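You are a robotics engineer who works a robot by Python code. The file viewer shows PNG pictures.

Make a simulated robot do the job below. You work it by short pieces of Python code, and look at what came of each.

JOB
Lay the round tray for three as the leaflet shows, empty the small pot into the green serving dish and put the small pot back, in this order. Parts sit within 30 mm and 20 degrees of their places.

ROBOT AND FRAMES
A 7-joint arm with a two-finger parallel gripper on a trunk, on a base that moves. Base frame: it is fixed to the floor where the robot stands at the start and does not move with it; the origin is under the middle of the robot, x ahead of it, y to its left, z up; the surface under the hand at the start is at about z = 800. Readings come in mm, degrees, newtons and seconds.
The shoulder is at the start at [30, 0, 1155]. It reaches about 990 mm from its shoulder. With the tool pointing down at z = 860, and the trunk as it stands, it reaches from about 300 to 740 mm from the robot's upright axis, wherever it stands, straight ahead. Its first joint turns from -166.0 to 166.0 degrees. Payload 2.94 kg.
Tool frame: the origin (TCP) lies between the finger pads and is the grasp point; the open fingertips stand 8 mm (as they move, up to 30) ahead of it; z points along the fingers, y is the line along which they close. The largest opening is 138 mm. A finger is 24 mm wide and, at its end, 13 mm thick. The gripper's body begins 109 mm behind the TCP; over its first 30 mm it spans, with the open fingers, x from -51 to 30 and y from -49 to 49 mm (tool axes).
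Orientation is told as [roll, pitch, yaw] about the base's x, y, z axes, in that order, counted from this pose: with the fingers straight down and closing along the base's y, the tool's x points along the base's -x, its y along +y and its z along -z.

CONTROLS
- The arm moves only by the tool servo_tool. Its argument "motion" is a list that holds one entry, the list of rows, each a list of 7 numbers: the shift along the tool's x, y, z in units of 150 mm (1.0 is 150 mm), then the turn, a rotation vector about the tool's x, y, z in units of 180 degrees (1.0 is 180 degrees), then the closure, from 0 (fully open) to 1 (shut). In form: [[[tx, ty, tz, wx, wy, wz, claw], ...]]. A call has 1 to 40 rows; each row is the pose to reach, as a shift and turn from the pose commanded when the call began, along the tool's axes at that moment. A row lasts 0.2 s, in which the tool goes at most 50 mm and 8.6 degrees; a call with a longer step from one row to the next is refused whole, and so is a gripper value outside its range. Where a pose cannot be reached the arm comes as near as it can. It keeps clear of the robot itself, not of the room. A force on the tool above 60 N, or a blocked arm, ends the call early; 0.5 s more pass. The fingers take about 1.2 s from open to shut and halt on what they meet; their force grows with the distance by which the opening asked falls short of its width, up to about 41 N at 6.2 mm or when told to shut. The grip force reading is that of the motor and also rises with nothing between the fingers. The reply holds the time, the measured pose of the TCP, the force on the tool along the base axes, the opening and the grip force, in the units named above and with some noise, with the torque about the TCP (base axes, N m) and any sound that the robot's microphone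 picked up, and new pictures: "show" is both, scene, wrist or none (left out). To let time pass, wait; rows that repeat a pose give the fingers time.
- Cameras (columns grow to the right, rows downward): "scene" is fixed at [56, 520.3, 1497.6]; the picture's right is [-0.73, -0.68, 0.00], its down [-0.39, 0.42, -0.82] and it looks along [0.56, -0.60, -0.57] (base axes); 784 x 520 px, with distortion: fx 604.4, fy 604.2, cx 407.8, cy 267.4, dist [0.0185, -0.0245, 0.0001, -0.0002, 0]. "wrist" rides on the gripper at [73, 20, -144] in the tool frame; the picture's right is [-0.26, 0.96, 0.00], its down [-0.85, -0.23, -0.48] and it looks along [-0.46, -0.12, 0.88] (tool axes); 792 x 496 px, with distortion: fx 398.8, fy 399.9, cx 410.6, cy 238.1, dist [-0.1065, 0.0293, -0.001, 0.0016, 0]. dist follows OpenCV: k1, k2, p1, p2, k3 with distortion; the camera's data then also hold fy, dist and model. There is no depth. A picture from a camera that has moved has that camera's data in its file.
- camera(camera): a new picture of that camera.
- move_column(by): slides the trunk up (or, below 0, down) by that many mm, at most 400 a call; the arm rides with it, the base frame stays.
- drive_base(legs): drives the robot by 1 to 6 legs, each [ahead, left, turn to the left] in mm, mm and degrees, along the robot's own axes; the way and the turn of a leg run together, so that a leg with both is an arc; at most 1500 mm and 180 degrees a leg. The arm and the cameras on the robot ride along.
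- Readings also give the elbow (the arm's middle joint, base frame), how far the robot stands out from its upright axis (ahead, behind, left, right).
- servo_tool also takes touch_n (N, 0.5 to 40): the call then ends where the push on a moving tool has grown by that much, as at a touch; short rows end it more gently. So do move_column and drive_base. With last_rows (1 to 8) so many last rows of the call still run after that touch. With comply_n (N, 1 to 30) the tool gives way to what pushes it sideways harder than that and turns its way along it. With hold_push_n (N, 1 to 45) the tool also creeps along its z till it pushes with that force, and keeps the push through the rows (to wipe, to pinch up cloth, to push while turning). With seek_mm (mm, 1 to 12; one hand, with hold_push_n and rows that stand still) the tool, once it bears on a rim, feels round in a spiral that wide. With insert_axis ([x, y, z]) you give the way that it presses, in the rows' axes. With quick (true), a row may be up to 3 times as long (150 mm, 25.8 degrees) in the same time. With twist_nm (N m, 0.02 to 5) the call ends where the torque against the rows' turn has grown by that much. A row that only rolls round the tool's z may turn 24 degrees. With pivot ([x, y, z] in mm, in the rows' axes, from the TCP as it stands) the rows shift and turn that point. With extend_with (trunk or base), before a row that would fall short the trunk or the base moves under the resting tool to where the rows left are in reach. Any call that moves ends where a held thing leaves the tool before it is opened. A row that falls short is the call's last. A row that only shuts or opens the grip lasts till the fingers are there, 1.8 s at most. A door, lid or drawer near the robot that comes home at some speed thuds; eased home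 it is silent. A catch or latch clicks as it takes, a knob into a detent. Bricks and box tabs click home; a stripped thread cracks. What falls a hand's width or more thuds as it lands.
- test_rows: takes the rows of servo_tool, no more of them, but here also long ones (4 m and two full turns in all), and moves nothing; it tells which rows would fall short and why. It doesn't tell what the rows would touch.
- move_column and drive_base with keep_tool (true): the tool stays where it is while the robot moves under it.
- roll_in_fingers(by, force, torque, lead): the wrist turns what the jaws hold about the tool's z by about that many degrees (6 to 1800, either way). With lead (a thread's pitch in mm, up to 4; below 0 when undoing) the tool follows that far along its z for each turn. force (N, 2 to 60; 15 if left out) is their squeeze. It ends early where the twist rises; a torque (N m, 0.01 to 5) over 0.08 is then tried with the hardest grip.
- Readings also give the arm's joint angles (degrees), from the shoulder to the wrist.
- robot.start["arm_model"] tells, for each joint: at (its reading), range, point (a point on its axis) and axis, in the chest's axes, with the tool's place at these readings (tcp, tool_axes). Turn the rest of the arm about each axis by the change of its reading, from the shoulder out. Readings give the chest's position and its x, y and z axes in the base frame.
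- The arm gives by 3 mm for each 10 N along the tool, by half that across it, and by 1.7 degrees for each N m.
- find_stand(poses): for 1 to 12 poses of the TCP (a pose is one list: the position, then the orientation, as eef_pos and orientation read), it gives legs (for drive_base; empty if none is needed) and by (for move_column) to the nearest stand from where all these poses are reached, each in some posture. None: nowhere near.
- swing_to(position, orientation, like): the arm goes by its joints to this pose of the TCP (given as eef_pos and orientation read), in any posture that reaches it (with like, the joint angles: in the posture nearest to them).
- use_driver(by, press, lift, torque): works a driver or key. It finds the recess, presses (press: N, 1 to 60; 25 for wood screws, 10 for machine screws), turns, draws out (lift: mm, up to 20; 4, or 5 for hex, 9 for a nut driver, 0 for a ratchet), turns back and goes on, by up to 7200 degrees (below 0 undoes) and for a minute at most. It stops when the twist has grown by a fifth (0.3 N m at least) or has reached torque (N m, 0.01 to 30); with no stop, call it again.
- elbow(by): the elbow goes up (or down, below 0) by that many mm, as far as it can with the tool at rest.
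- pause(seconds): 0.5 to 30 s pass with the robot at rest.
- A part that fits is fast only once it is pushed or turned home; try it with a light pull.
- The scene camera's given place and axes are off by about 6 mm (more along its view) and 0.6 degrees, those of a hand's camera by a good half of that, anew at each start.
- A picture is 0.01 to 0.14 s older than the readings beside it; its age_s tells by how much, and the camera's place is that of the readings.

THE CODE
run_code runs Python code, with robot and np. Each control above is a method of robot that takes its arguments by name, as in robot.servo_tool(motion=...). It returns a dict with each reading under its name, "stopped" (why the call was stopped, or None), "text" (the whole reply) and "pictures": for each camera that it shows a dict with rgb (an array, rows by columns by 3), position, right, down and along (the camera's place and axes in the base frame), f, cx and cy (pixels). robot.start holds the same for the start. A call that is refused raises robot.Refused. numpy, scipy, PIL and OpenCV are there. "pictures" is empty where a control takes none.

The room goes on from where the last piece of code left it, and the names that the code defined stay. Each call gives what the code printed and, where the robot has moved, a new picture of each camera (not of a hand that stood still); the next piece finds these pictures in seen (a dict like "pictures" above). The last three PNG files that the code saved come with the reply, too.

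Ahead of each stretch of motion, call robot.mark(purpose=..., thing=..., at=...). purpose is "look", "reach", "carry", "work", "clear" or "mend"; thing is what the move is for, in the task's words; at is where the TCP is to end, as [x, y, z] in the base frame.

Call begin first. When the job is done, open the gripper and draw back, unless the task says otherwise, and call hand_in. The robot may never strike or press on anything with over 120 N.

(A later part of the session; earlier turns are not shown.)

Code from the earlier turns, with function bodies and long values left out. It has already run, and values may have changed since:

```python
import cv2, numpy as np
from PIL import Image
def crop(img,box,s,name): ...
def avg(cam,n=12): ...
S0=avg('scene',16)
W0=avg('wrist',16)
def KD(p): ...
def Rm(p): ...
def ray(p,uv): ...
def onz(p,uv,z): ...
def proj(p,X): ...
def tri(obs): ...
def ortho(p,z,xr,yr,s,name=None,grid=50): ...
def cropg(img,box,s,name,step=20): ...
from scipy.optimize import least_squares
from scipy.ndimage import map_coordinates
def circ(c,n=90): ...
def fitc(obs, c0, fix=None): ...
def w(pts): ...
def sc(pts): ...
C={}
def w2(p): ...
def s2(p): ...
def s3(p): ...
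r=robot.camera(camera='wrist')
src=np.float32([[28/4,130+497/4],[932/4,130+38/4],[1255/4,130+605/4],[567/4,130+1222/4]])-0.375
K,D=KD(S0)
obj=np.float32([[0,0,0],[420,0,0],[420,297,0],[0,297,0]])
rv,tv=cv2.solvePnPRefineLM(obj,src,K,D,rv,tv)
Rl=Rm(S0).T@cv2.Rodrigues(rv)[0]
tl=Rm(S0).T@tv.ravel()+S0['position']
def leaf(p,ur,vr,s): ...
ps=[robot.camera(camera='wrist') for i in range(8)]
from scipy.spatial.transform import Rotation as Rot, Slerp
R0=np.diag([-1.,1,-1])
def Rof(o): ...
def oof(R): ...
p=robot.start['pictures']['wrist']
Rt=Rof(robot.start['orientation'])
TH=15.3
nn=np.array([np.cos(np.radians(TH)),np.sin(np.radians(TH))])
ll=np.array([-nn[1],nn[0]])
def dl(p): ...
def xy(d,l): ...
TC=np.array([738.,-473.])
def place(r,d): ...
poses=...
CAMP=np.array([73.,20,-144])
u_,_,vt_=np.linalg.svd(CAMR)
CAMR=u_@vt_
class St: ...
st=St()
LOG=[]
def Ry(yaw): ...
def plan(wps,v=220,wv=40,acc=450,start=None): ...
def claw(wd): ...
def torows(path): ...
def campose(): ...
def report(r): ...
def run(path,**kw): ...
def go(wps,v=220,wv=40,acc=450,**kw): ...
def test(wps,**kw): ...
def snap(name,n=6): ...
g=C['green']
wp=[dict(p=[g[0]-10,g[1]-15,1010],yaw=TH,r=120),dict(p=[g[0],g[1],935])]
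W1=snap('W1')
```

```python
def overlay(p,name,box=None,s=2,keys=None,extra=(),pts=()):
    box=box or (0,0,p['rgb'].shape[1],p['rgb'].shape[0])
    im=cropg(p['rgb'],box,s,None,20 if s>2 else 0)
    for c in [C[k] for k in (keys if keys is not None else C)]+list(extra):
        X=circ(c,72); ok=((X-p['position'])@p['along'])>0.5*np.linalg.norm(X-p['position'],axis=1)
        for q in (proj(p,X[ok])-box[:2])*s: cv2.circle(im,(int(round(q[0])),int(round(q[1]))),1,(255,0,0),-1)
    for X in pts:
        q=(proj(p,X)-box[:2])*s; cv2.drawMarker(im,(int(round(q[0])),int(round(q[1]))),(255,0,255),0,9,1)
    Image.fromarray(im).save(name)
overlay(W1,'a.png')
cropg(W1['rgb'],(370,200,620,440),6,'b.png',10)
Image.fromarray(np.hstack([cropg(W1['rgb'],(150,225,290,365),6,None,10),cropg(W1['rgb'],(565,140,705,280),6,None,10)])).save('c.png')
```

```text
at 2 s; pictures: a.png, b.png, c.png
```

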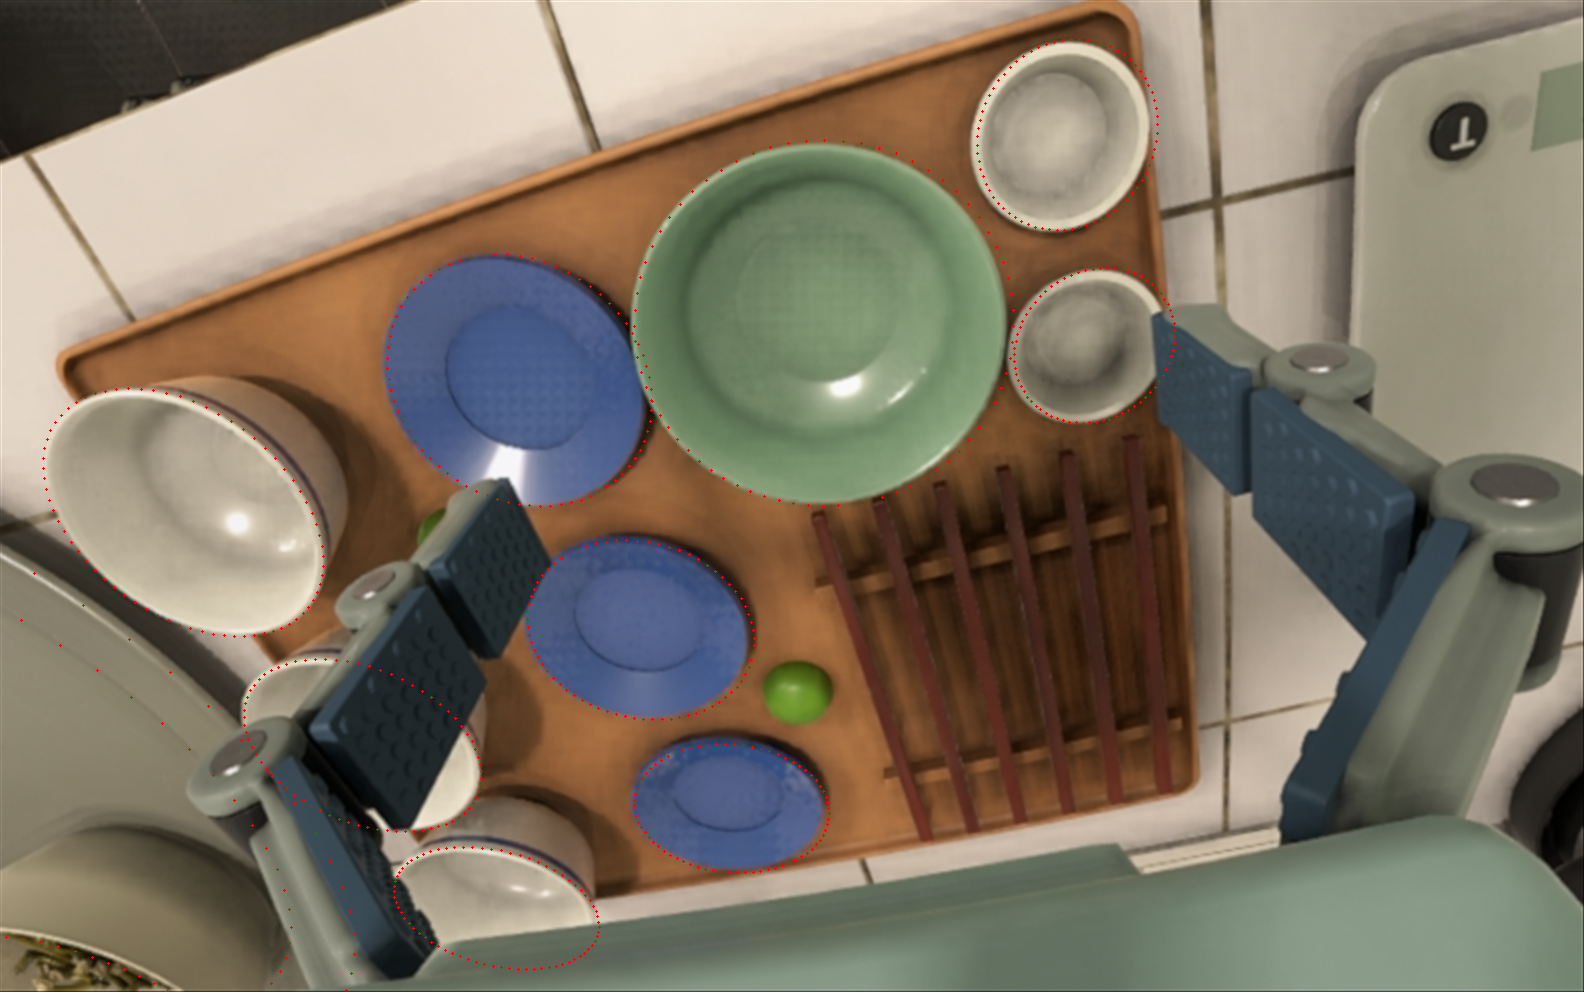

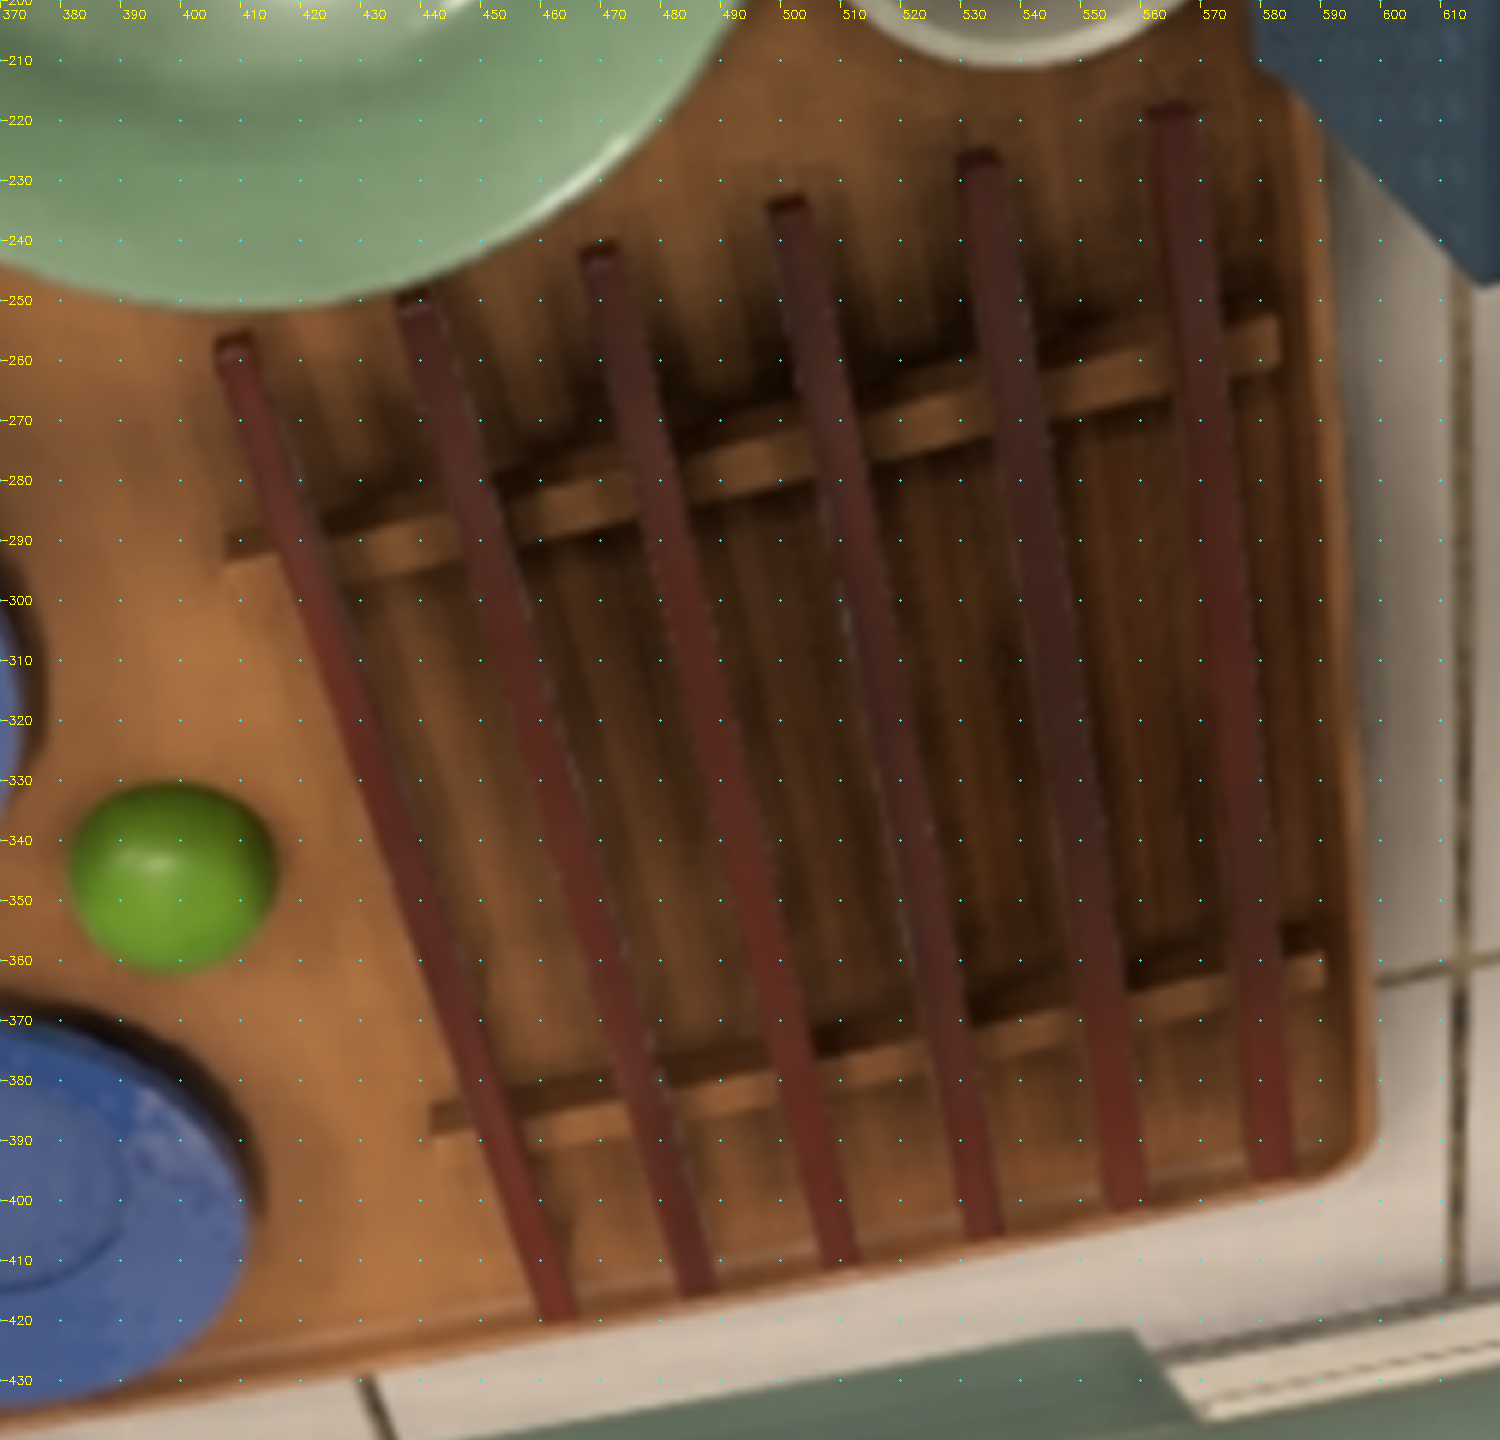

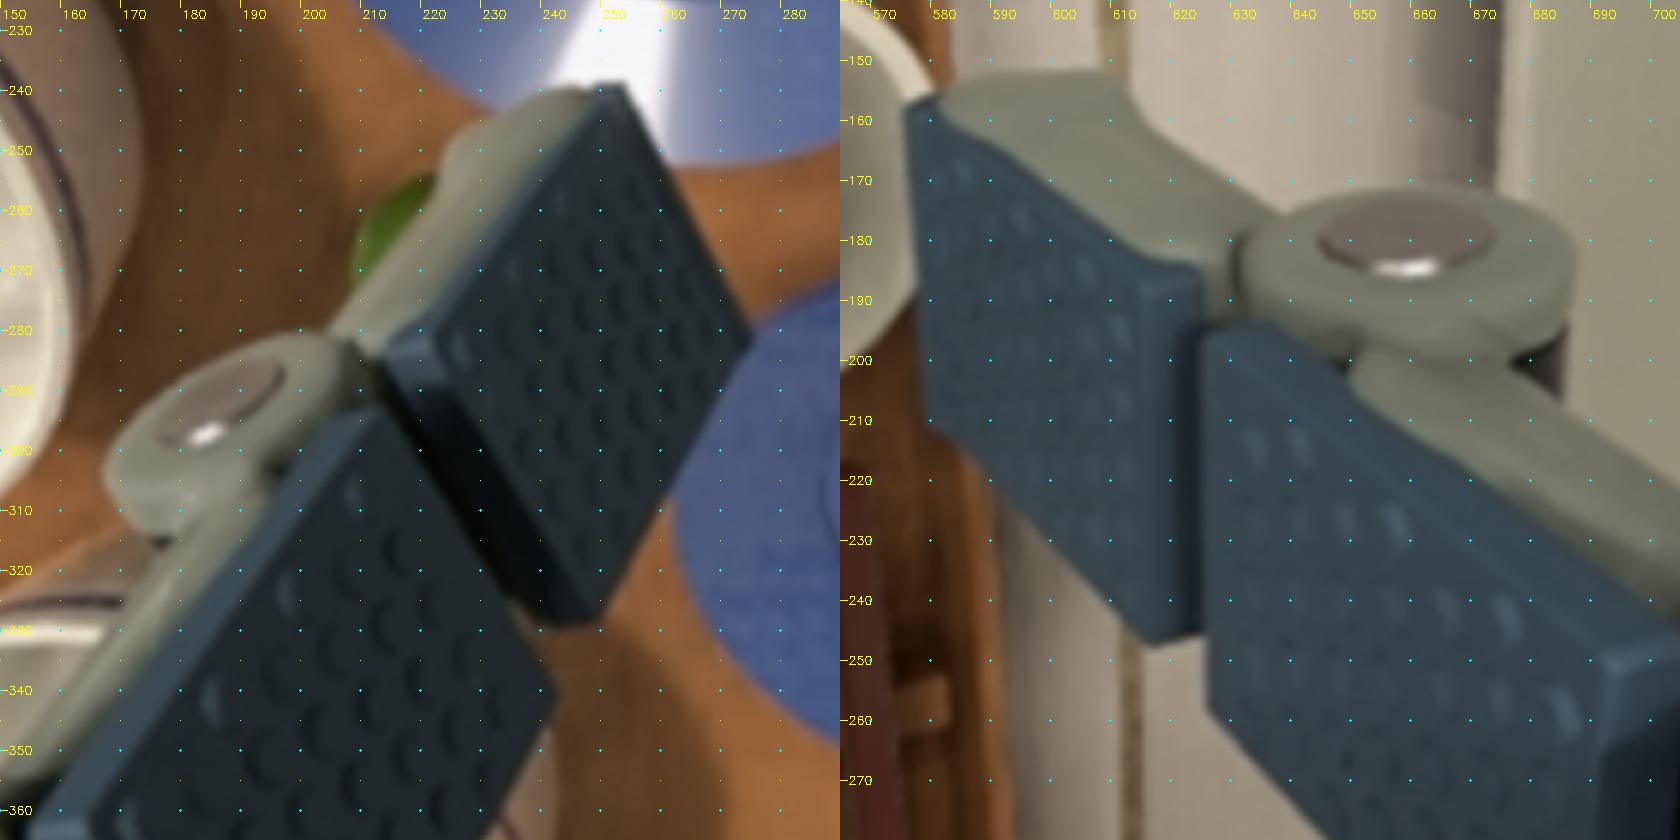

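```python
from scipy.ndimage import gaussian_filter
def edges(p,c,k=4,n=72,arc=None,thr=6):
    im=p.get('f32',p['rgb'].astype(float))
    X=circ(c,n); ok=((X-p['position'])@p['along'])>0.6*np.linalg.norm(X-p['position'],axis=1)
    q=proj(p,X); tg=np.roll(q,-1,0)-np.roll(q,1,0); tg/=np.linalg.norm(tg,axis=1)[:,None]
    nr=np.c_[tg[:,1],-tg[:,0]]; out=[]; s=np.arange(-k-1,k+1.01,0.25)
    for i in range(n):
        if not ok[i] or not(6<q[i,0]<im.shape[1]-6 and 6<q[i,1]<im.shape[0]-6): continue
        if arc is not None and not arc(q[i]): continue
        pr=0
        for o in(-1,0,1):
            P=q[i]+s[:,None]*nr[i]+o*tg[i]
            pr=pr+np.array([map_coordinates(im[...,ch],[P[:,1],P[:,0]],order=1) for ch in range(3)]).T/3
        gr=np.linalg.norm(pr[4:]-pr[:-4],axis=1); ss=s[2:-2]; j=gr.argmax()
        if 1<j<len(gr)-2 and gr[j]>thr:
            m=slice(max(j-3,0),j+4); wgt=np.maximum(gr[m]-0.6*gr[j],0); out.append(q[i]+nr[i]*(wgt@ss[m]/wgt.sum()))
    return np.array(out).reshape(-1,2)
def cres(p,c,pts):
    # distance in px of image points from the projected circle
    d=ray(p,pts); X=p['position']+d*((c[2]-p['position'][2])/d[:,2])[:,None]
    a=np.arctan2(X[:,1]-c[1],X[:,0]-c[0])
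    f=lambda a:proj(p,np.c_[c[0]+c[3]*np.cos(a),c[1]+c[3]*np.sin(a),np.full(len(a),c[2])])
    q=f(a); tg=f(a+0.01)-f(a-0.01); tg/=np.linalg.norm(tg,axis=1)[:,None]
    return (pts-q)[:,0]*tg[:,1]-(pts-q)[:,1]*tg[:,0]
CAL=dict(w=np.zeros(6),s=np.zeros(6))
def cal(p,cw=None,cs=None,dp=None):
    q=dict(p)
    if 'tcp' in p:
        e=CAL['w'] if cw is None else cw; Rt=p['Rt']; t=p['tcp']
        if dp is not None: Rt=Rot.from_rotvec(np.radians(dp[3:])).as_matrix()@Rt; t=t+dp[:3]
        q['position']=t+Rt@(CAMP+e[:3]); A=CAMR@Rot.from_rotvec(np.radians(e[3:])).as_matrix().T@Rt.T
    else:
        e=CAL['s'] if cs is None else cs
        A=Rm(p); u,_,vt=np.linalg.svd(A); A=u@vt@Rot.from_rotvec(np.radians(e[3:])).as_matrix().T; q['position']=p['position']+e[:3]
    q['right'],q['down'],q['along']=A
    return q
S0['name']='S0'; PIC={'S0':S0,'W0':W0,'W1':W1}
OB=[] # (pic,key,pts)
def notfinger(q): return True
for k in ['bowlA','bowlB','bowlC','sau1','sau2','sau3','green','cup1','cup2']:
    for nm in PIC:
        if nm=='W1' and k in('bowlB','bowlC'): continue
        p=PIC[nm]; c=C[k].copy()
        e=edges(p,c,4 if nm=='W1' else 2.5)
        for it in range(2):
            s_=least_squares(lambda v:cres(p,[v[0],v[1],c[2],v[2]],e),c[[0,1,3]],loss='cauchy',f_scale=0.4); c[[0,1,3]]=s_.x
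            e=edges(p,c,1.5)
        rr=cres(p,c,e); e=e[np.abs(rr)<0.7]
        OB.append((nm,k,e)); print(k,nm,len(e),c.round(1))
PT={'t1':[('W0',w([1371,254])),('S0',sc([691,1020])),('W1',np.array([1218,203])/2)],
 't2':[('W0',w([605,187])),('S0',sc([1258,755]))],
 't3':[('W0',w([14,530])),('S0',np.array([520+218/5,330+43/5])),('W1',np.array([27,153])/2)],
 't4':[('W0',w2([27,345])),('S0',s2([1405,352]))],
 't5':[('W0',w2([272,191])),('S0',s2([1327,504]))],
 't6':[('S0',sc([92,747])),('W1',np.array([370+1461/6,200+966/6]))]}
FW=[((12,-1,0),(254,238.8)),((-12,-1,0),(275.7,282)),((12,-1,1),(221,281)),((-12,-1,1),(250,329)),((12,1,0),(575.5,157)),((-12,1,0),(578.7,211)),((12,1,1),(615,187)),((-12,1,1),(617,248))]
FS=[((-12,-1,0),(619.2,154.7)),((12,-1,0),(634.5,159.5)),((-12,-1,1),(624.7,132)),((12,-1,1),(640.3,135.5))]
def BA(verbose=True):
    keys=sorted({k for _,k,_ in OB}); wn=[n for n in PIC if 'tcp' in PIC[n]]; pk=list(PT)
    x0=np.r_[CAL['w'],CAL['s'],[12,69,8,27],800,np.zeros(6*len(wn)),np.concatenate([C[k] for k in keys]),np.concatenate([tri([(PIC[n],uv) for n,uv in PT[k]])[0] for k in pk])]
    def un(x):
        i=17; dp={n:x[i+6*j:i+6*j+6] for j,n in enumerate(wn)}; i+=6*len(wn)
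        cc={k:x[i+4*j:i+4*j+4] for j,k in enumerate(keys)}; i+=4*len(keys)
        pp={k:x[i+3*j:i+3*j+3] for j,k in enumerate(pk)}
        return x[:6],x[6:12],x[12:16],x[16],dp,cc,pp
    def res(x):
        cw,cs,fg,zc,dp,cc,pp=un(x); Q={n:cal(PIC[n],cw,cs,dp.get(n)) for n in PIC}
        o=[cw/[2,2,2,.22,.22,.22],cs/[4,4,4,.35,.35,.35],(fg-[12,69,8,27])/[1,.7,.7,10]]
        o+=[dp[n]/[.5,.5,.5,.05,.05,.05] for n in wn]
        for n,k,e in OB: o.append(cres(Q[n],cc[k],e)/(0.3*np.sqrt(max(len(e),6)/6)))
        for k in pk:
            for n,uv in PT[k]: o.append((proj(Q[n],pp[k])-uv)/0.5)
            if k[0]=='t': o.append([(pp[k][2]-zc)/0.5])
        for grp in (['bowlA','bowlB','bowlC'],['sau1','sau2','sau3'],['cup1','cup2']):
            for a in grp[1:]: o.append((cc[a][2:]-cc[grp[0]][2:])/0.3)
        fp=lambda a:np.array([np.sign(a[0])*fg[0],a[1]*fg[1],fg[2]-a[2]*fg[3]])
        q0=cal(W0,cw,cs)
        for a,uv in FW: o.append((proj(q0,W0['tcp']+W0['Rt']@fp(a))-uv)/1.0)
        for a,uv in FS: o.append((proj(Q['S0'],W0['tcp']+W0['Rt']@fp(a))-uv)/0.8)
        return np.concatenate(o)
    s=least_squares(res,x0,loss='soft_l1',f_scale=1.5,x_scale=1.0,max_nfev=25)
    cw,cs,fg,zc,dp,cc,pp=un(s.x); CAL['w']=cw; CAL['s']=cs; C.update(cc)
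    cov=np.linalg.inv(s.jac.T@s.jac); sd=np.sqrt(np.diag(cov))
    print('wrist',cw.round(2),sd[:6].round(2),'\nscene',cs.round(2),'finger',fg.round(1),'zc',zc.round(1),sd[16].round(1),'cost',s.cost)
    if verbose:
        for k in keys: print(k,cc[k].round(1),dl(cc[k]).round(1))
        for n in wn: print(n,dp[n].round(2))
        print(s.fun[-24:].round(1))
    return pp
pp=BA(); print(pp)
```

```text
bowlA S0 52 [ 510.1 -173.2  860.2   50.7]
bowlA W0 67 [ 507.7 -174.2  860.2   49.7]
bowlA W1 58 [ 508.4 -173.1  860.2   49.2]
bowlB S0 67 [ 622.9 -143.6  858.    50.6]
bowlB W0 72 [ 618.5 -142.2  858.    50. ]
bowlC S0 57 [ 736.  -113.5  856.4   50.8]
bowlC W0 60 [ 728.8 -110.   856.4   49.9]
sau1 S0 48 [480.2 -62.9 818.9  47.8]
sau1 W0 61 [476.  -61.9 818.9  47.8]
sau1 W1 45 [477.5 -63.7 818.9  47.3]
sau2 S0 63 [591.9 -31.6 818.5  47.8]
sau2 W0 59 [587.1 -29.4 818.5  47.3]
sau2 W1 50 [586.5 -31.6 818.5  47.9]
sau3 S0 64 [7.033e+02 6.000e-01 8.187e+02 4.790e+01]
sau3 W0 59 [696.3   2.7 818.7  47.4]
sau3 W1 57 [6.973e+02 3.000e-01 8.187e+02 4.690e+01]
green S0 51 [451.1  47.2 851.8  56.2]
green W0 43 [447.4  47.  851.8  56.1]
green W1 72 [448.8  45.6 851.8  55.7]
cup1 S0 72 [395.5 120.9 824.6  27.4]
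cup1 W0 72 [392.4 120.7 824.6  27.2]
cup1 W1 72 [393.8 118.6 824.6  27.1]
cup2 S0 72 [462.3 138.8 824.6  27.4]
cup2 W0 56 [458.6 138.4 824.6  27.2]
cup2 W1 64 [460.  136.2 824.6  27. ]
wrist [-0.66 -1.37  1.75  0.08 -0.17  0.07] [0.52 0.37 1.16 0.08 0.09 0.1 ] 
scene [ 4.54 -2.95 -2.61 -0.05  0.31 -0.01] finger [11.7 69.3  7.7 33.4] zc 799.1 1.8 cost 88.54051536668385
bowlA [ 512.2 -177.5  855.2   50.2] [ 447.2 -306.4]
bowlB [ 622.3 -145.3  855.1   50.3] [ 561.9 -304.4]
bowlC [ 732.4 -113.4  855.    50.2] [ 676.5 -302.6]
cup1 [395.6 118.2 821.9  27.2] [412.8   9.6]
cup2 [462.2 136.1 821.9  27.2] [481.7   9.3]
green [450.8  44.8 849.   56.1] [446.7 -75.7]
sau1 [479.4 -64.6 816.7  47.6] [ 445.4 -188.8]
sau2 [589.5 -32.4 816.7  47.9] [ 560.  -186.8]
sau3 [ 7.006e+02 -5.000e-01  8.167e+02  4.740e+01] [ 675.7 -185.3]
W0 [ 0.49 -0.38 -0.06 -0.04  0.01 -0.06]
W1 [-0.16  0.63  0.14  0.04 -0.02  0.05]
[-1.2 -0.8 -0.7 -1.1  0.8  0.8  0.4  0.6  0.7 -0.8  1.7 -2.2 -0.9  0.6
 -1.3  0.8 -0.6 -0.4  0.2 -0.2 -1.1 -0.7 -0.1  0.8]
{'t1': array([416.43107139, 181.89490244, 799.79233896]), 't2': array([344.27674279, -43.53436215, 798.98167257]), 't3': array([ 394.93043084, -236.54247286,  798.92289598]), 't4': array([ 537.37993405, -775.27770066,  799.10461848]), 't5': array([ 498.24379233, -621.70964848,  799.14486193]), 't6': array([661.8759389 , 247.98402521, 798.64280282])}
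at 2 s; pictures: none, as the robot has not moved
```

```python
def grip(wd,n=1,**kw):
    return run([(st.p,st.R,wd)]*n,**kw)
g=C['green']
robot.mark(purpose='reach',thing='green serving dish',at=[float(g[0]),float(g[1]),851])
path=plan([dict(p=[g[0],g[1],851],w=126)],v=140)
path+=[(path[-1][0],path[-1][1],108.)]*2
run(path)
W2=snap('W2')
overlay(cal(W2),'a.png',keys=['green','cup1','cup2','sau1','sau2'])
```

```text
t 4.8 stop None | pos [449.7, 44.1, 850.4] cam [450.3  44.9 851.5] cmd [450.8  44.8 851. ] | ori [0.1, -0.1, 15.3] [ 0.14 -0.13 15.24] [ 0.   0.  15.3]
   F [-0.6, -0.6, 1.0] T [-0.06, -0.05, 0.01] w 111.3 gf 15.6 q [-10.2, 36.7, -5.1, 118.1, 7.5, 25.5, -15.9] chest [-1.3, 0.1, 1155.0]
    ['mean force: [-0.39, 0.2, 0.02]', "joints allow a turn about the tool's z of: [240.0, -220.0]"]
at 5 s; pictures: scene, wrist, a.png
```

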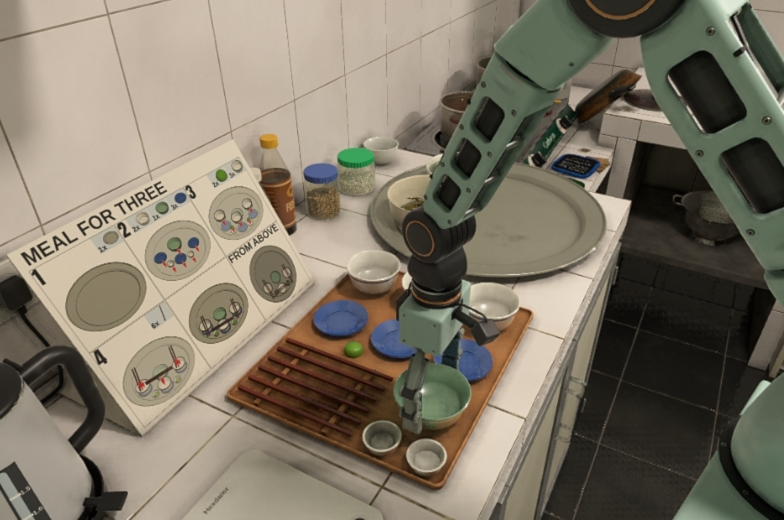

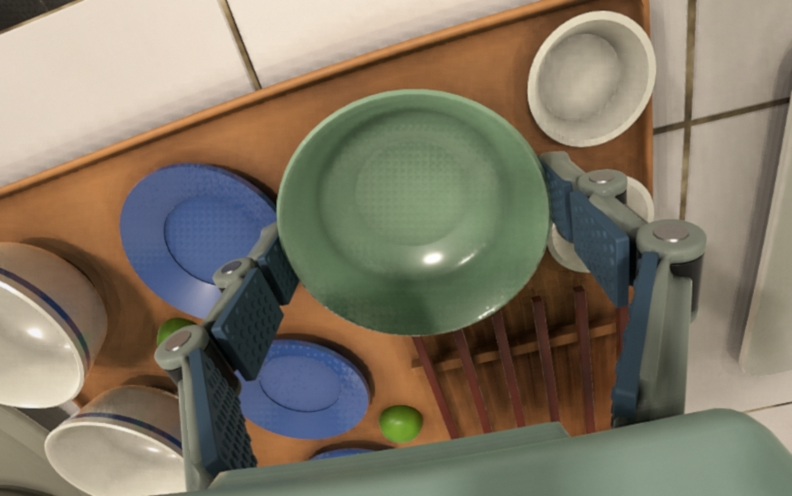

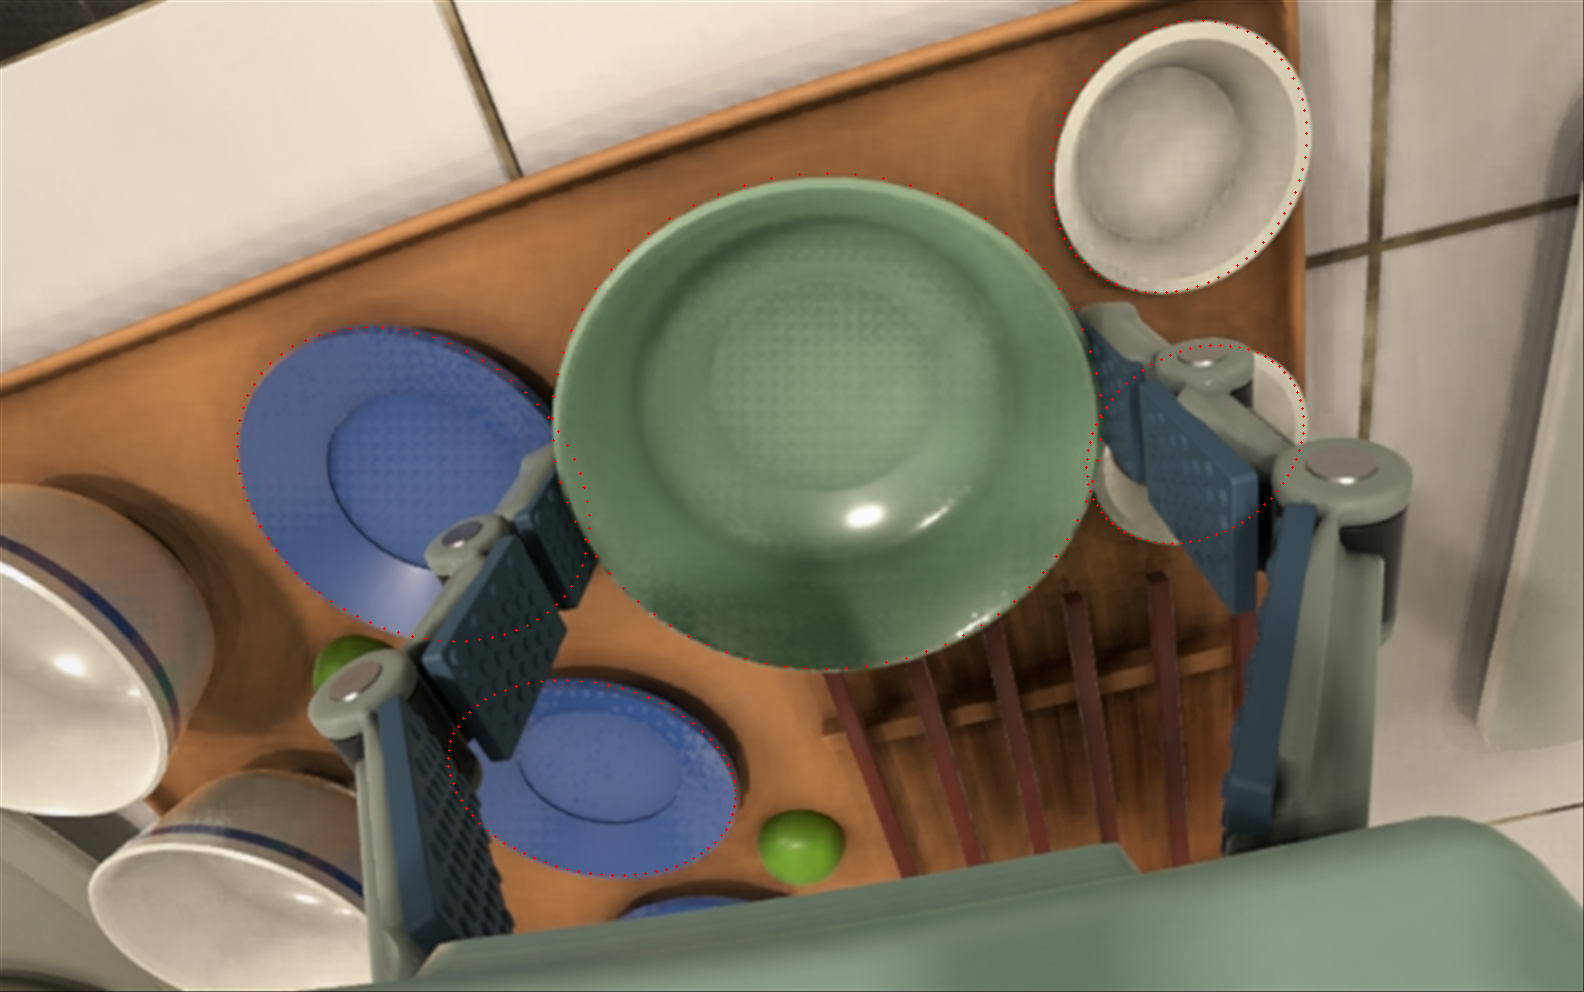

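```python
def addobs(nm,keys,k=3,arc=None):
    p=cal(PIC[nm])
    for key in keys:
        c=C[key].copy(); e=edges(p,c,k,arc=arc)
        if len(e)<10: continue
        for it in range(2):
            s_=least_squares(lambda v:np.r_[cres(p,[v[0],v[1],c[2],v[2]],e),(v-C[key][[0,1,3]])*0.15],c[[0,1,3]],loss='cauchy',f_scale=0.4); c[[0,1,3]]=s_.x
            e=edges(p,c,1.5,arc=arc)
        rr=cres(p,c,e); e=e[np.abs(rr)<0.7]
        OB.append((nm,key,e)); print(key,nm,len(e),c.round(1),(c-C[key]).round(1))
PIC['W2']=W2; addobs('W2',['cup1','sau1','sau2'])
PT['t1'].append(('W2',np.array([1376,245])/2))
pp=BA()
def fing(p,uv,x):
    q=cal(p); d=p['Rt'].T@ray(q,uv)[0]; c=CAMP+CAL['w'][:3]
    return (c+d*(x-c[0])/d[0]).round(1)
for uv,x in [((617,248),-11.7),((250,329),-11.7),((626,258),-11.7),((243,341),-11.7),((659,180),14),((186,292),14),((759,242),16),((119,376),16)]:
    print('open',fing(W1,uv,x))
for uv,x in [((568,241),-11.7),((288,304),-11.7),((573,250),-11.7),((283,315),-11.7),((601,178),14),((230,268),14),((671,232),16),((176,341),16)]:
    print('111',fing(W2,uv,x))
a,b=cal(W0),cal(S0)
C['tray'],e=fitc([(a,w2([(235,460),(265,305),(340,210),(500,115),(760,82),(1000,115),(1200,200),(1350,330),(1440,480),(1452,580),(1420,730),(560,875),(400,765)])),
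   (b,s2([(102,410),(130,310),(250,218),(370,175),(760,152),(900,175),(1050,230),(1200,320),(1277,450),(1240,575),(1100,665),(800,728),(500,700),(300,630),(160,525)]))],(730,-470,820,250)); print(C['tray'],e,dl(C['tray']))
C['trayin'],e=fitc([(a,w2([(760,184),(900,197),(1100,270),(1250,385),(1330,510),(1353,620)])),
   (b,s2([(800,203),(1000,265),(1130,350),(1178,450),(1130,570),(1000,640),(700,675),(450,635)]))],(730,-470,815,200)); print(C['trayin'],e)
C['big'],e=fitc([(a,w2([(931,775),(1140,650),(1368,795),(1150,920),(1000,685),(1290,690)])),(b,s2([(186,310),(390,222),(598,320),(390,417),(250,390),(530,390)]))],(800,-340,890,85));print(C['big'],e,dl(C['big']))
C['soup'],e=fitc([(a,w2([(645,865),(800,780),(1011,910),(690,802),(900,805)])),(b,s2([(378,182),(540,106),(727,185),(610,255),(680,237)]))],(850,-500,880,75));print(C['soup'],e,dl(C['soup']))
for k,v in pp.items(): print(k,dl(v).round(1))
overlay(b,'a.png',(350,130,640,290),5,keys=['tray','trayin','big','soup'])
overlay(a,'b.png',(90,220,480,490),4,keys=['tray','trayin','big','soup'])
```

```text
cup1 W2 72 [395.8 119.3 821.9  27.3] [0.1 1.1 0.  0. ]
sau1 W2 44 [480.5 -62.9 816.7  49. ] [1.  1.6 0.  1.4]
sau2 W2 48 [591.6 -32.  816.7  47.4] [ 2.1  0.4  0.  -0.4]
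wrist [-0.62 -1.57  1.52 -0.   -0.14  0.06] [0.51 0.34 1.15 0.07 0.08 0.1 ] 
scene [ 4.02 -2.94 -2.02 -0.02  0.29  0.01] finger [11.7 69.4  7.8 33.4] zc 799.5 1.6 cost 164.52345053196225
bowlA [ 512.1 -176.9  855.5   50.2] [ 447.3 -305.8]
bowlB [ 622.2 -144.6  855.4   50.2] [ 562.  -303.7]
bowlC [ 732.3 -112.7  855.3   50.2] [ 676.6 -301.9]
cup1 [395.4 118.8 822.4  27.2] [412.7  10.2]
cup2 [462.  136.7 822.3  27.2] [481.7   9.9]
green [450.7  45.4 849.4  56.1] [446.7 -75.1]
sau1 [479.1 -63.5 817.   48.1] [ 445.3 -187.6]
sau2 [589.7 -32.1 817.2  47.5] [ 560.3 -186.5]
sau3 [7.005e+02 3.000e-01 8.171e+02 4.740e+01] [ 675.7 -184.6]
W0 [ 0.66 -0.13  0.02 -0.06 -0.01 -0.04]
W1 [-0.14  1.17  0.47  0.02 -0.04  0.08]
W2 [-0.15 -0.43 -0.4   0.04  0.06 -0.03]
[-1.2 -0.7 -0.7 -0.9  0.9  1.   0.5  0.7  0.6 -0.8  1.6 -2.3 -0.9  0.5
 -1.3  0.7 -0.5 -0.4  0.3 -0.1 -1.  -0.7 -0.   0.9]
open [-11.7  70.  -25.4]
open [-11.7 -69.8 -25.1]
open [-11.7  70.  -32.1]
open [-11.7 -70.3 -31.8]
open [ 14.   80.4 -32.2]
open [ 14.  -80.6 -31.2]
open [ 16.   79.4 -73.8]
open [ 16.  -77.6 -72.8]
111 [-11.7  56.6 -14. ]
111 [-11.7 -56.6 -13.4]
111 [-11.7  56.2 -20.5]
111 [-11.7 -56.8 -20.4]
111 [ 14.   67.  -21.4]
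111 [ 14.  -66.9 -20.7]
111 [ 16.   66.6 -62.8]
111 [ 16.  -65.2 -62.3]
[ 739.98438471 -473.69094755  822.87520916  258.82262546] 0.7920790918306156 [ 588.76315275 -652.16405403]
[ 751.65356945 -485.70718023  809.26137571  222.51843302] 0.5131312671852118
[ 816.42943653 -359.04338877  878.90570522   88.02466095] 0.5239430782869566 [ 692.75119559 -561.75168968]
[ 860.1224885  -523.84744422  870.95177355   81.67977932] 0.32287490154027665 [ 691.40830424 -732.24408285]
t1 [449.2  66.4]
t2 [ 320.7 -132.2]
t3 [ 318.7 -331.7]
t4 [ 314.1 -888. ]
t5 [ 316.8 -729.9]
t6 [703.9  65.3]
at 5 s; pictures: a.png, b.png
```

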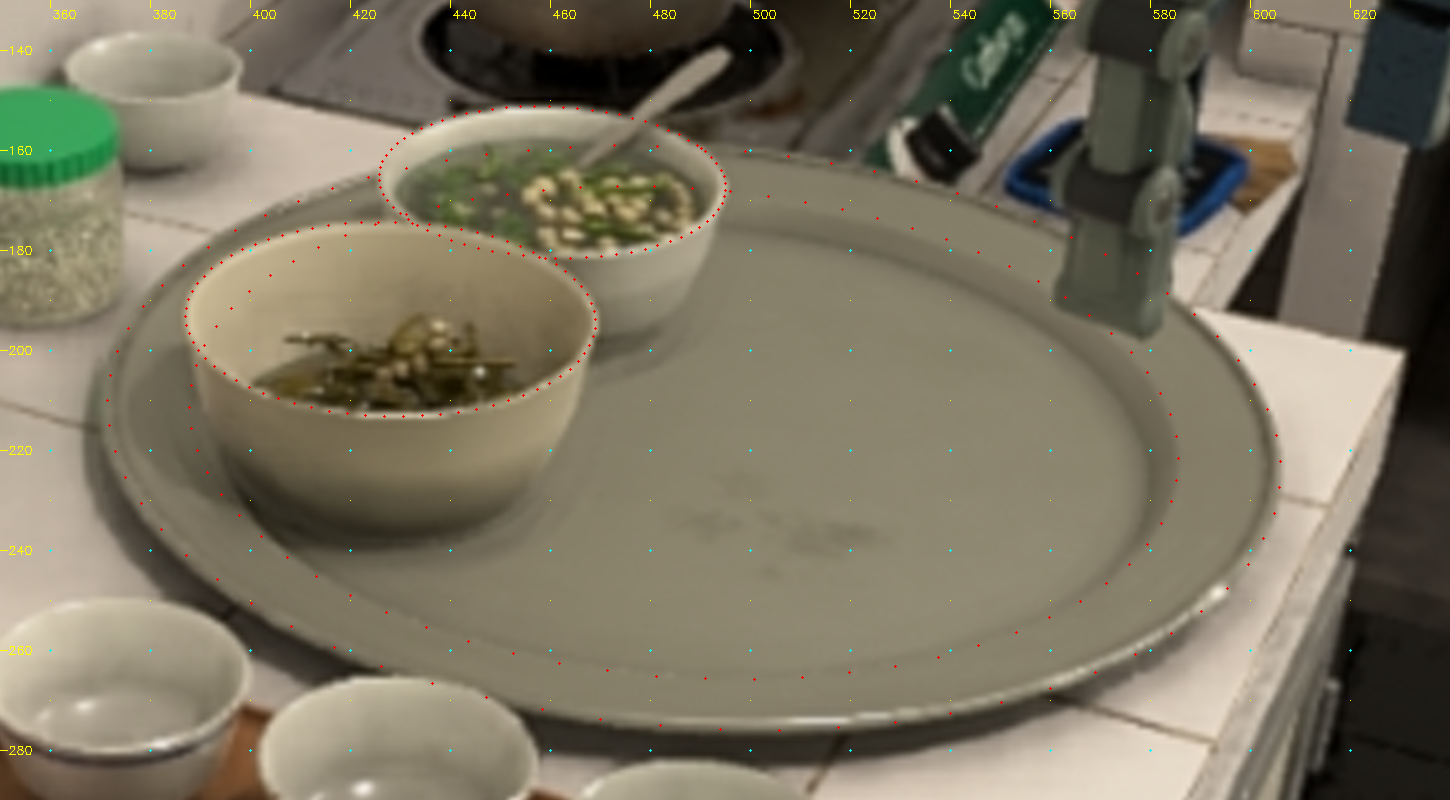

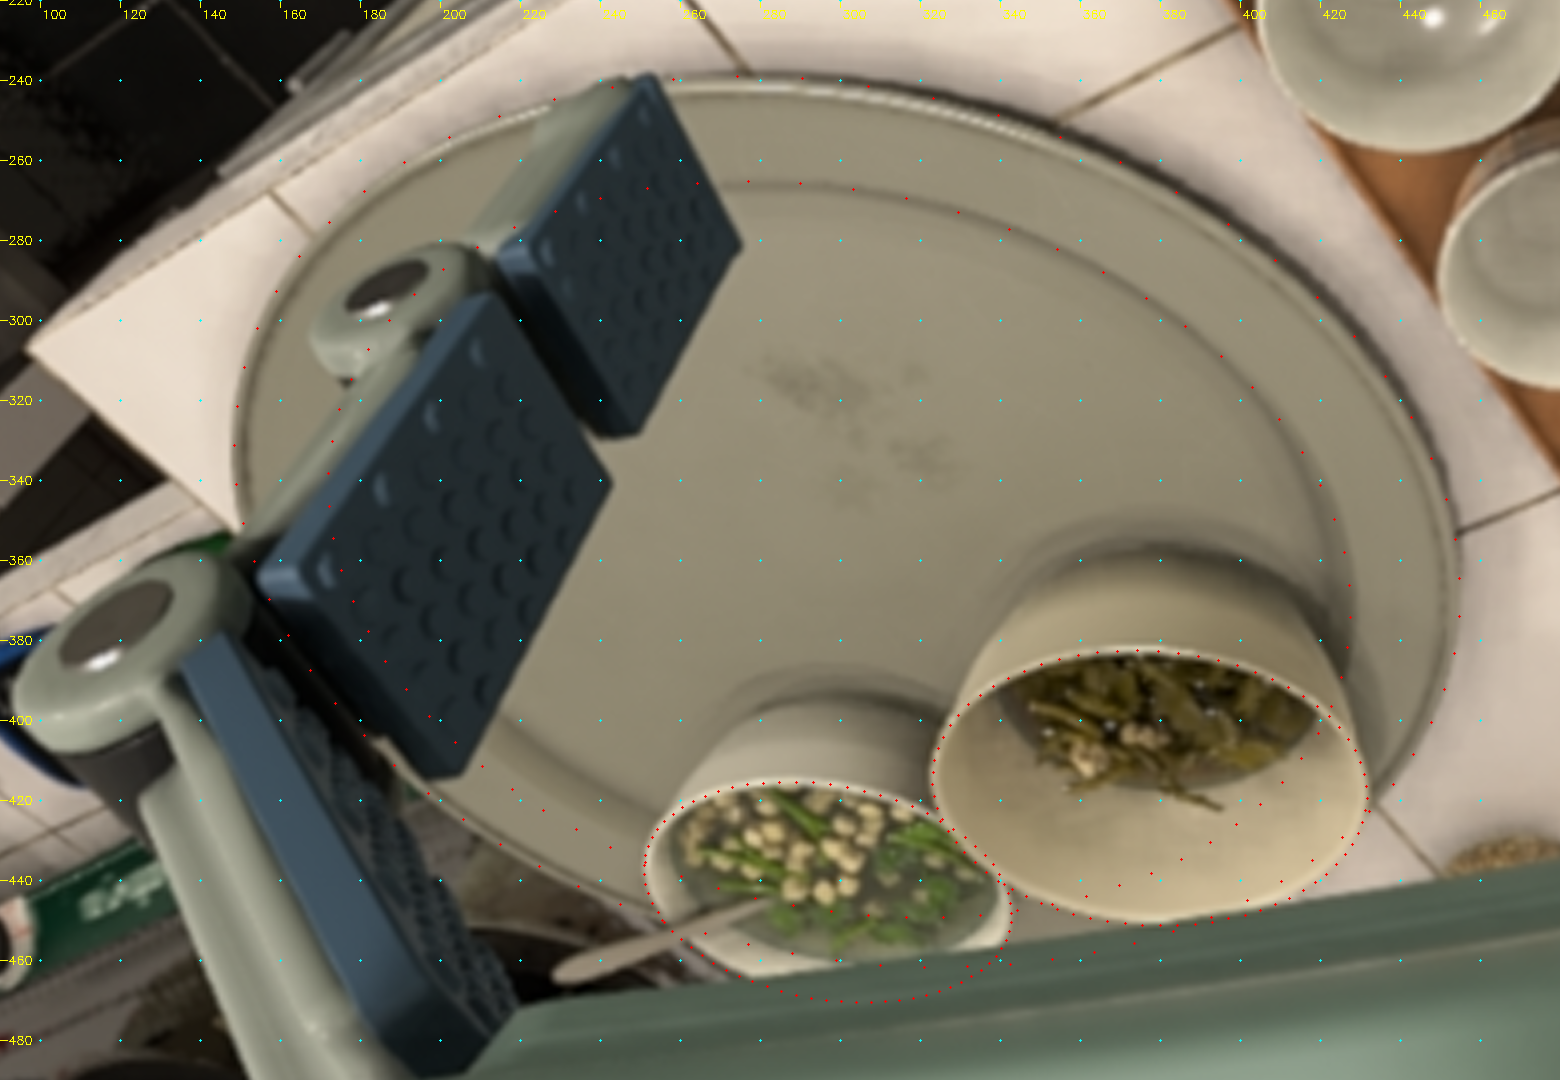

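```python
TC=C['tray'][:2].copy(); TH=15.0
nn=np.array([np.cos(np.radians(TH)),np.sin(np.radians(TH))]); ll=np.array([-nn[1],nn[0]])
def ext(wd): return 30-(67-np.sqrt(67**2-((wd-39)/2)**2))
tg=place(0,-34)
robot.mark(purpose='carry',thing='green serving dish',at=[float(tg[0]),float(tg[1]),850])
go([dict(p=[st.p[0],st.p[1],890],r=30),dict(p=[st.p[0]+5,st.p[1]-25,945])],v=160)
print(st.last['robot x, y, heading'])
pa,Ra=campose()
r=robot.drive_base(legs=[[72,-302,0]])
print(r['text'])
pb,Rb=campose(); print(pa,pb,oof(Ra),oof(Rb))
```

```text
t 6.2 stop None | pos [455.1, 19.5, 943.3] cam [455.   20.5 944.7] cmd [455.8  19.8 945. ] | ori [0.2, -0.1, 15.2] [ 0.28 -0.1  15.25] [ 0.   0.  15.3]
   F [-0.3, -1.3, -1.4] T [0.01, -0.01, -0.01] w 111.3 gf 15.5 q [-8.6, 24.6, -7.2, 117.0, 5.1, 38.7, -17.1] chest [-1.2, 0.1, 1155.0]
    ["joints allow a turn about the tool's z of: [240.0, -210.0]"]
[0.8, -0.9, 0.3]
time_s: 9.3
eef_pos: [527.2, -279.6, 944.2]
orientation: [0.2, -0.1, 15.2]
force: [0.4, -0.4, -1.5]
ft_torque: [0.01, 0.01, -0.01]
width: 111.3
gripper_force: 15.7
joint angles: [-8.7, 24.6, -7.2, 117.0, 5.1, 38.7, -17.1]
elbow: [281.8, -275.1, 1471.5]
trunk travel left (down, up): [-375.0, 79.0]
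robot x, y, heading: [73.7, -298.0, -0.0]
stands out: [508.0, 283.0, 283.0, 283.0]
chest position: [71.5, -299.5, 1155.3]
chest axes: [[1.0, -0.0016, -0.0002], [0.0016, 1.0, 0.0004], [0.0002, -0.0004, 1.0]]
[455.04462649  20.54146526 944.73007231] [ 526.60520338 -279.06235935  945.61343486] [ 0.27876299 -0.09847141 15.24595956] [ 0.14454782 -0.12799247 15.1722204 ]
at 9 s; pictures: scene, wrist
```

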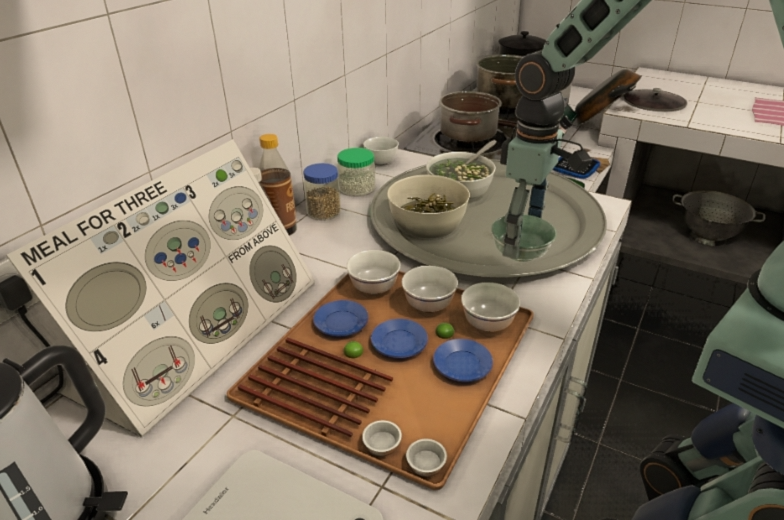

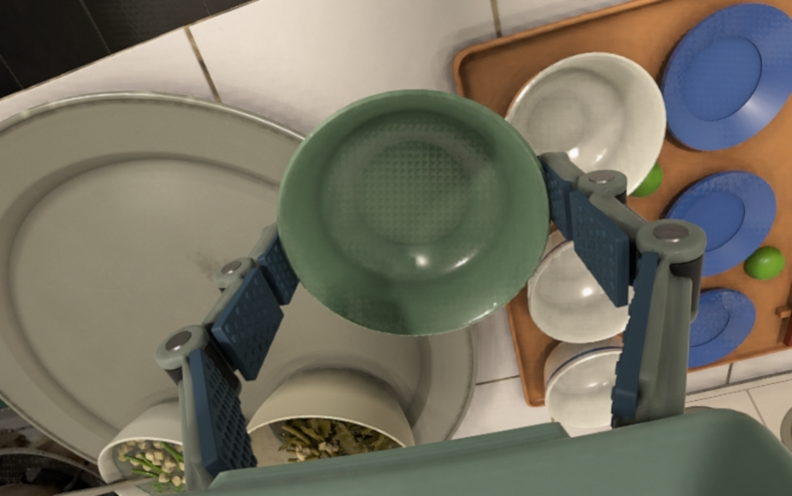

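```python
st.p=st.p+[72.2,-299.6,0.3]; st.R=Rot.from_euler('z',0.03,degrees=True).as_matrix()@st.R
W3=snap('W3'); PIC['W3']=W3
addobs('W3',['bowlA','sau1','sau2'])
overlay(cal(W3),'a.png',keys=['tray','big','soup','bowlA','bowlB','bowlC','sau1','sau2','sau3'])
tg=place(0,-34); print(tg)
robot.mark(purpose='carry',thing='green serving dish',at=[float(tg[0]),float(tg[1]),850])
go([dict(p=[tg[0]-8,tg[1]+2,935],yaw=TH,r=70),dict(p=[*tg,860],v=130)],v=200)
r=go([dict(p=[*tg,841])],v=20,touch_n=3)
W4=snap('W4')
```

```text
bowlA W3 41 [ 513.  -176.1  855.5   50.3] [0.9 0.8 0.  0.1]
sau1 W3 26 [479.3 -63.4 817.   48.4] [0.2 0.1 0.  0.3]
sau2 W3 42 [590.8 -33.  817.2  48.9] [ 1.2 -1.   0.   1.5]
[ 707.14290662 -482.49079508]
t 12.1 stop None | pos [705.1, -482.1, 859.3] cam [ 703.7 -482.9  860.2] cmd [ 707.1 -482.5  860. ] | ori [0.2, 0.0, 14.7] [ 0.32 -0.08 14.68] [ 0.  0. 15.]
   F [-0.1, -0.2, -2.0] T [0.02, 0.04, 0.03] w 111.3 gf 14.8 q [13.5, 59.7, -6.4, 66.2, 7.0, 54.5, -35.5] chest [71.4, -299.0, 1155.3]
    ["joints allow a turn about the tool's z of: [230.0, -160.0]"]
t 13.5 stop stopped in row 5: the force on the tool changed by as much as was asked; the commanded pose now lies on the row's line, as far along as the tool got | pos [704.3, -483.9, 847.9] cam [ 704.2 -482.3  848.9] cmd [ 704.2 -482.3  848.9] | ori [0.2, 0.0, 14.7] [ 0.25 -0.07 14.76] [ 0.25 -0.07 14.76]
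   F [0.3, 0.3, -1.4] T [0.0, 0.01, -0.04] w 111.3 gf 15.7 q [13.6, 60.8, -6.2, 66.0, 7.0, 53.7, -35.6] chest [71.5, -299.0, 1155.2]
    ["joints allow a turn about the tool's z of: [230.0, -160.0]", "stopped in row 5: the force on the tool changed by as much as was asked; the commanded pose now lies on the row's line, as far along as the tool got"]
at 13 s; pictures: scene, wrist, a.png
```

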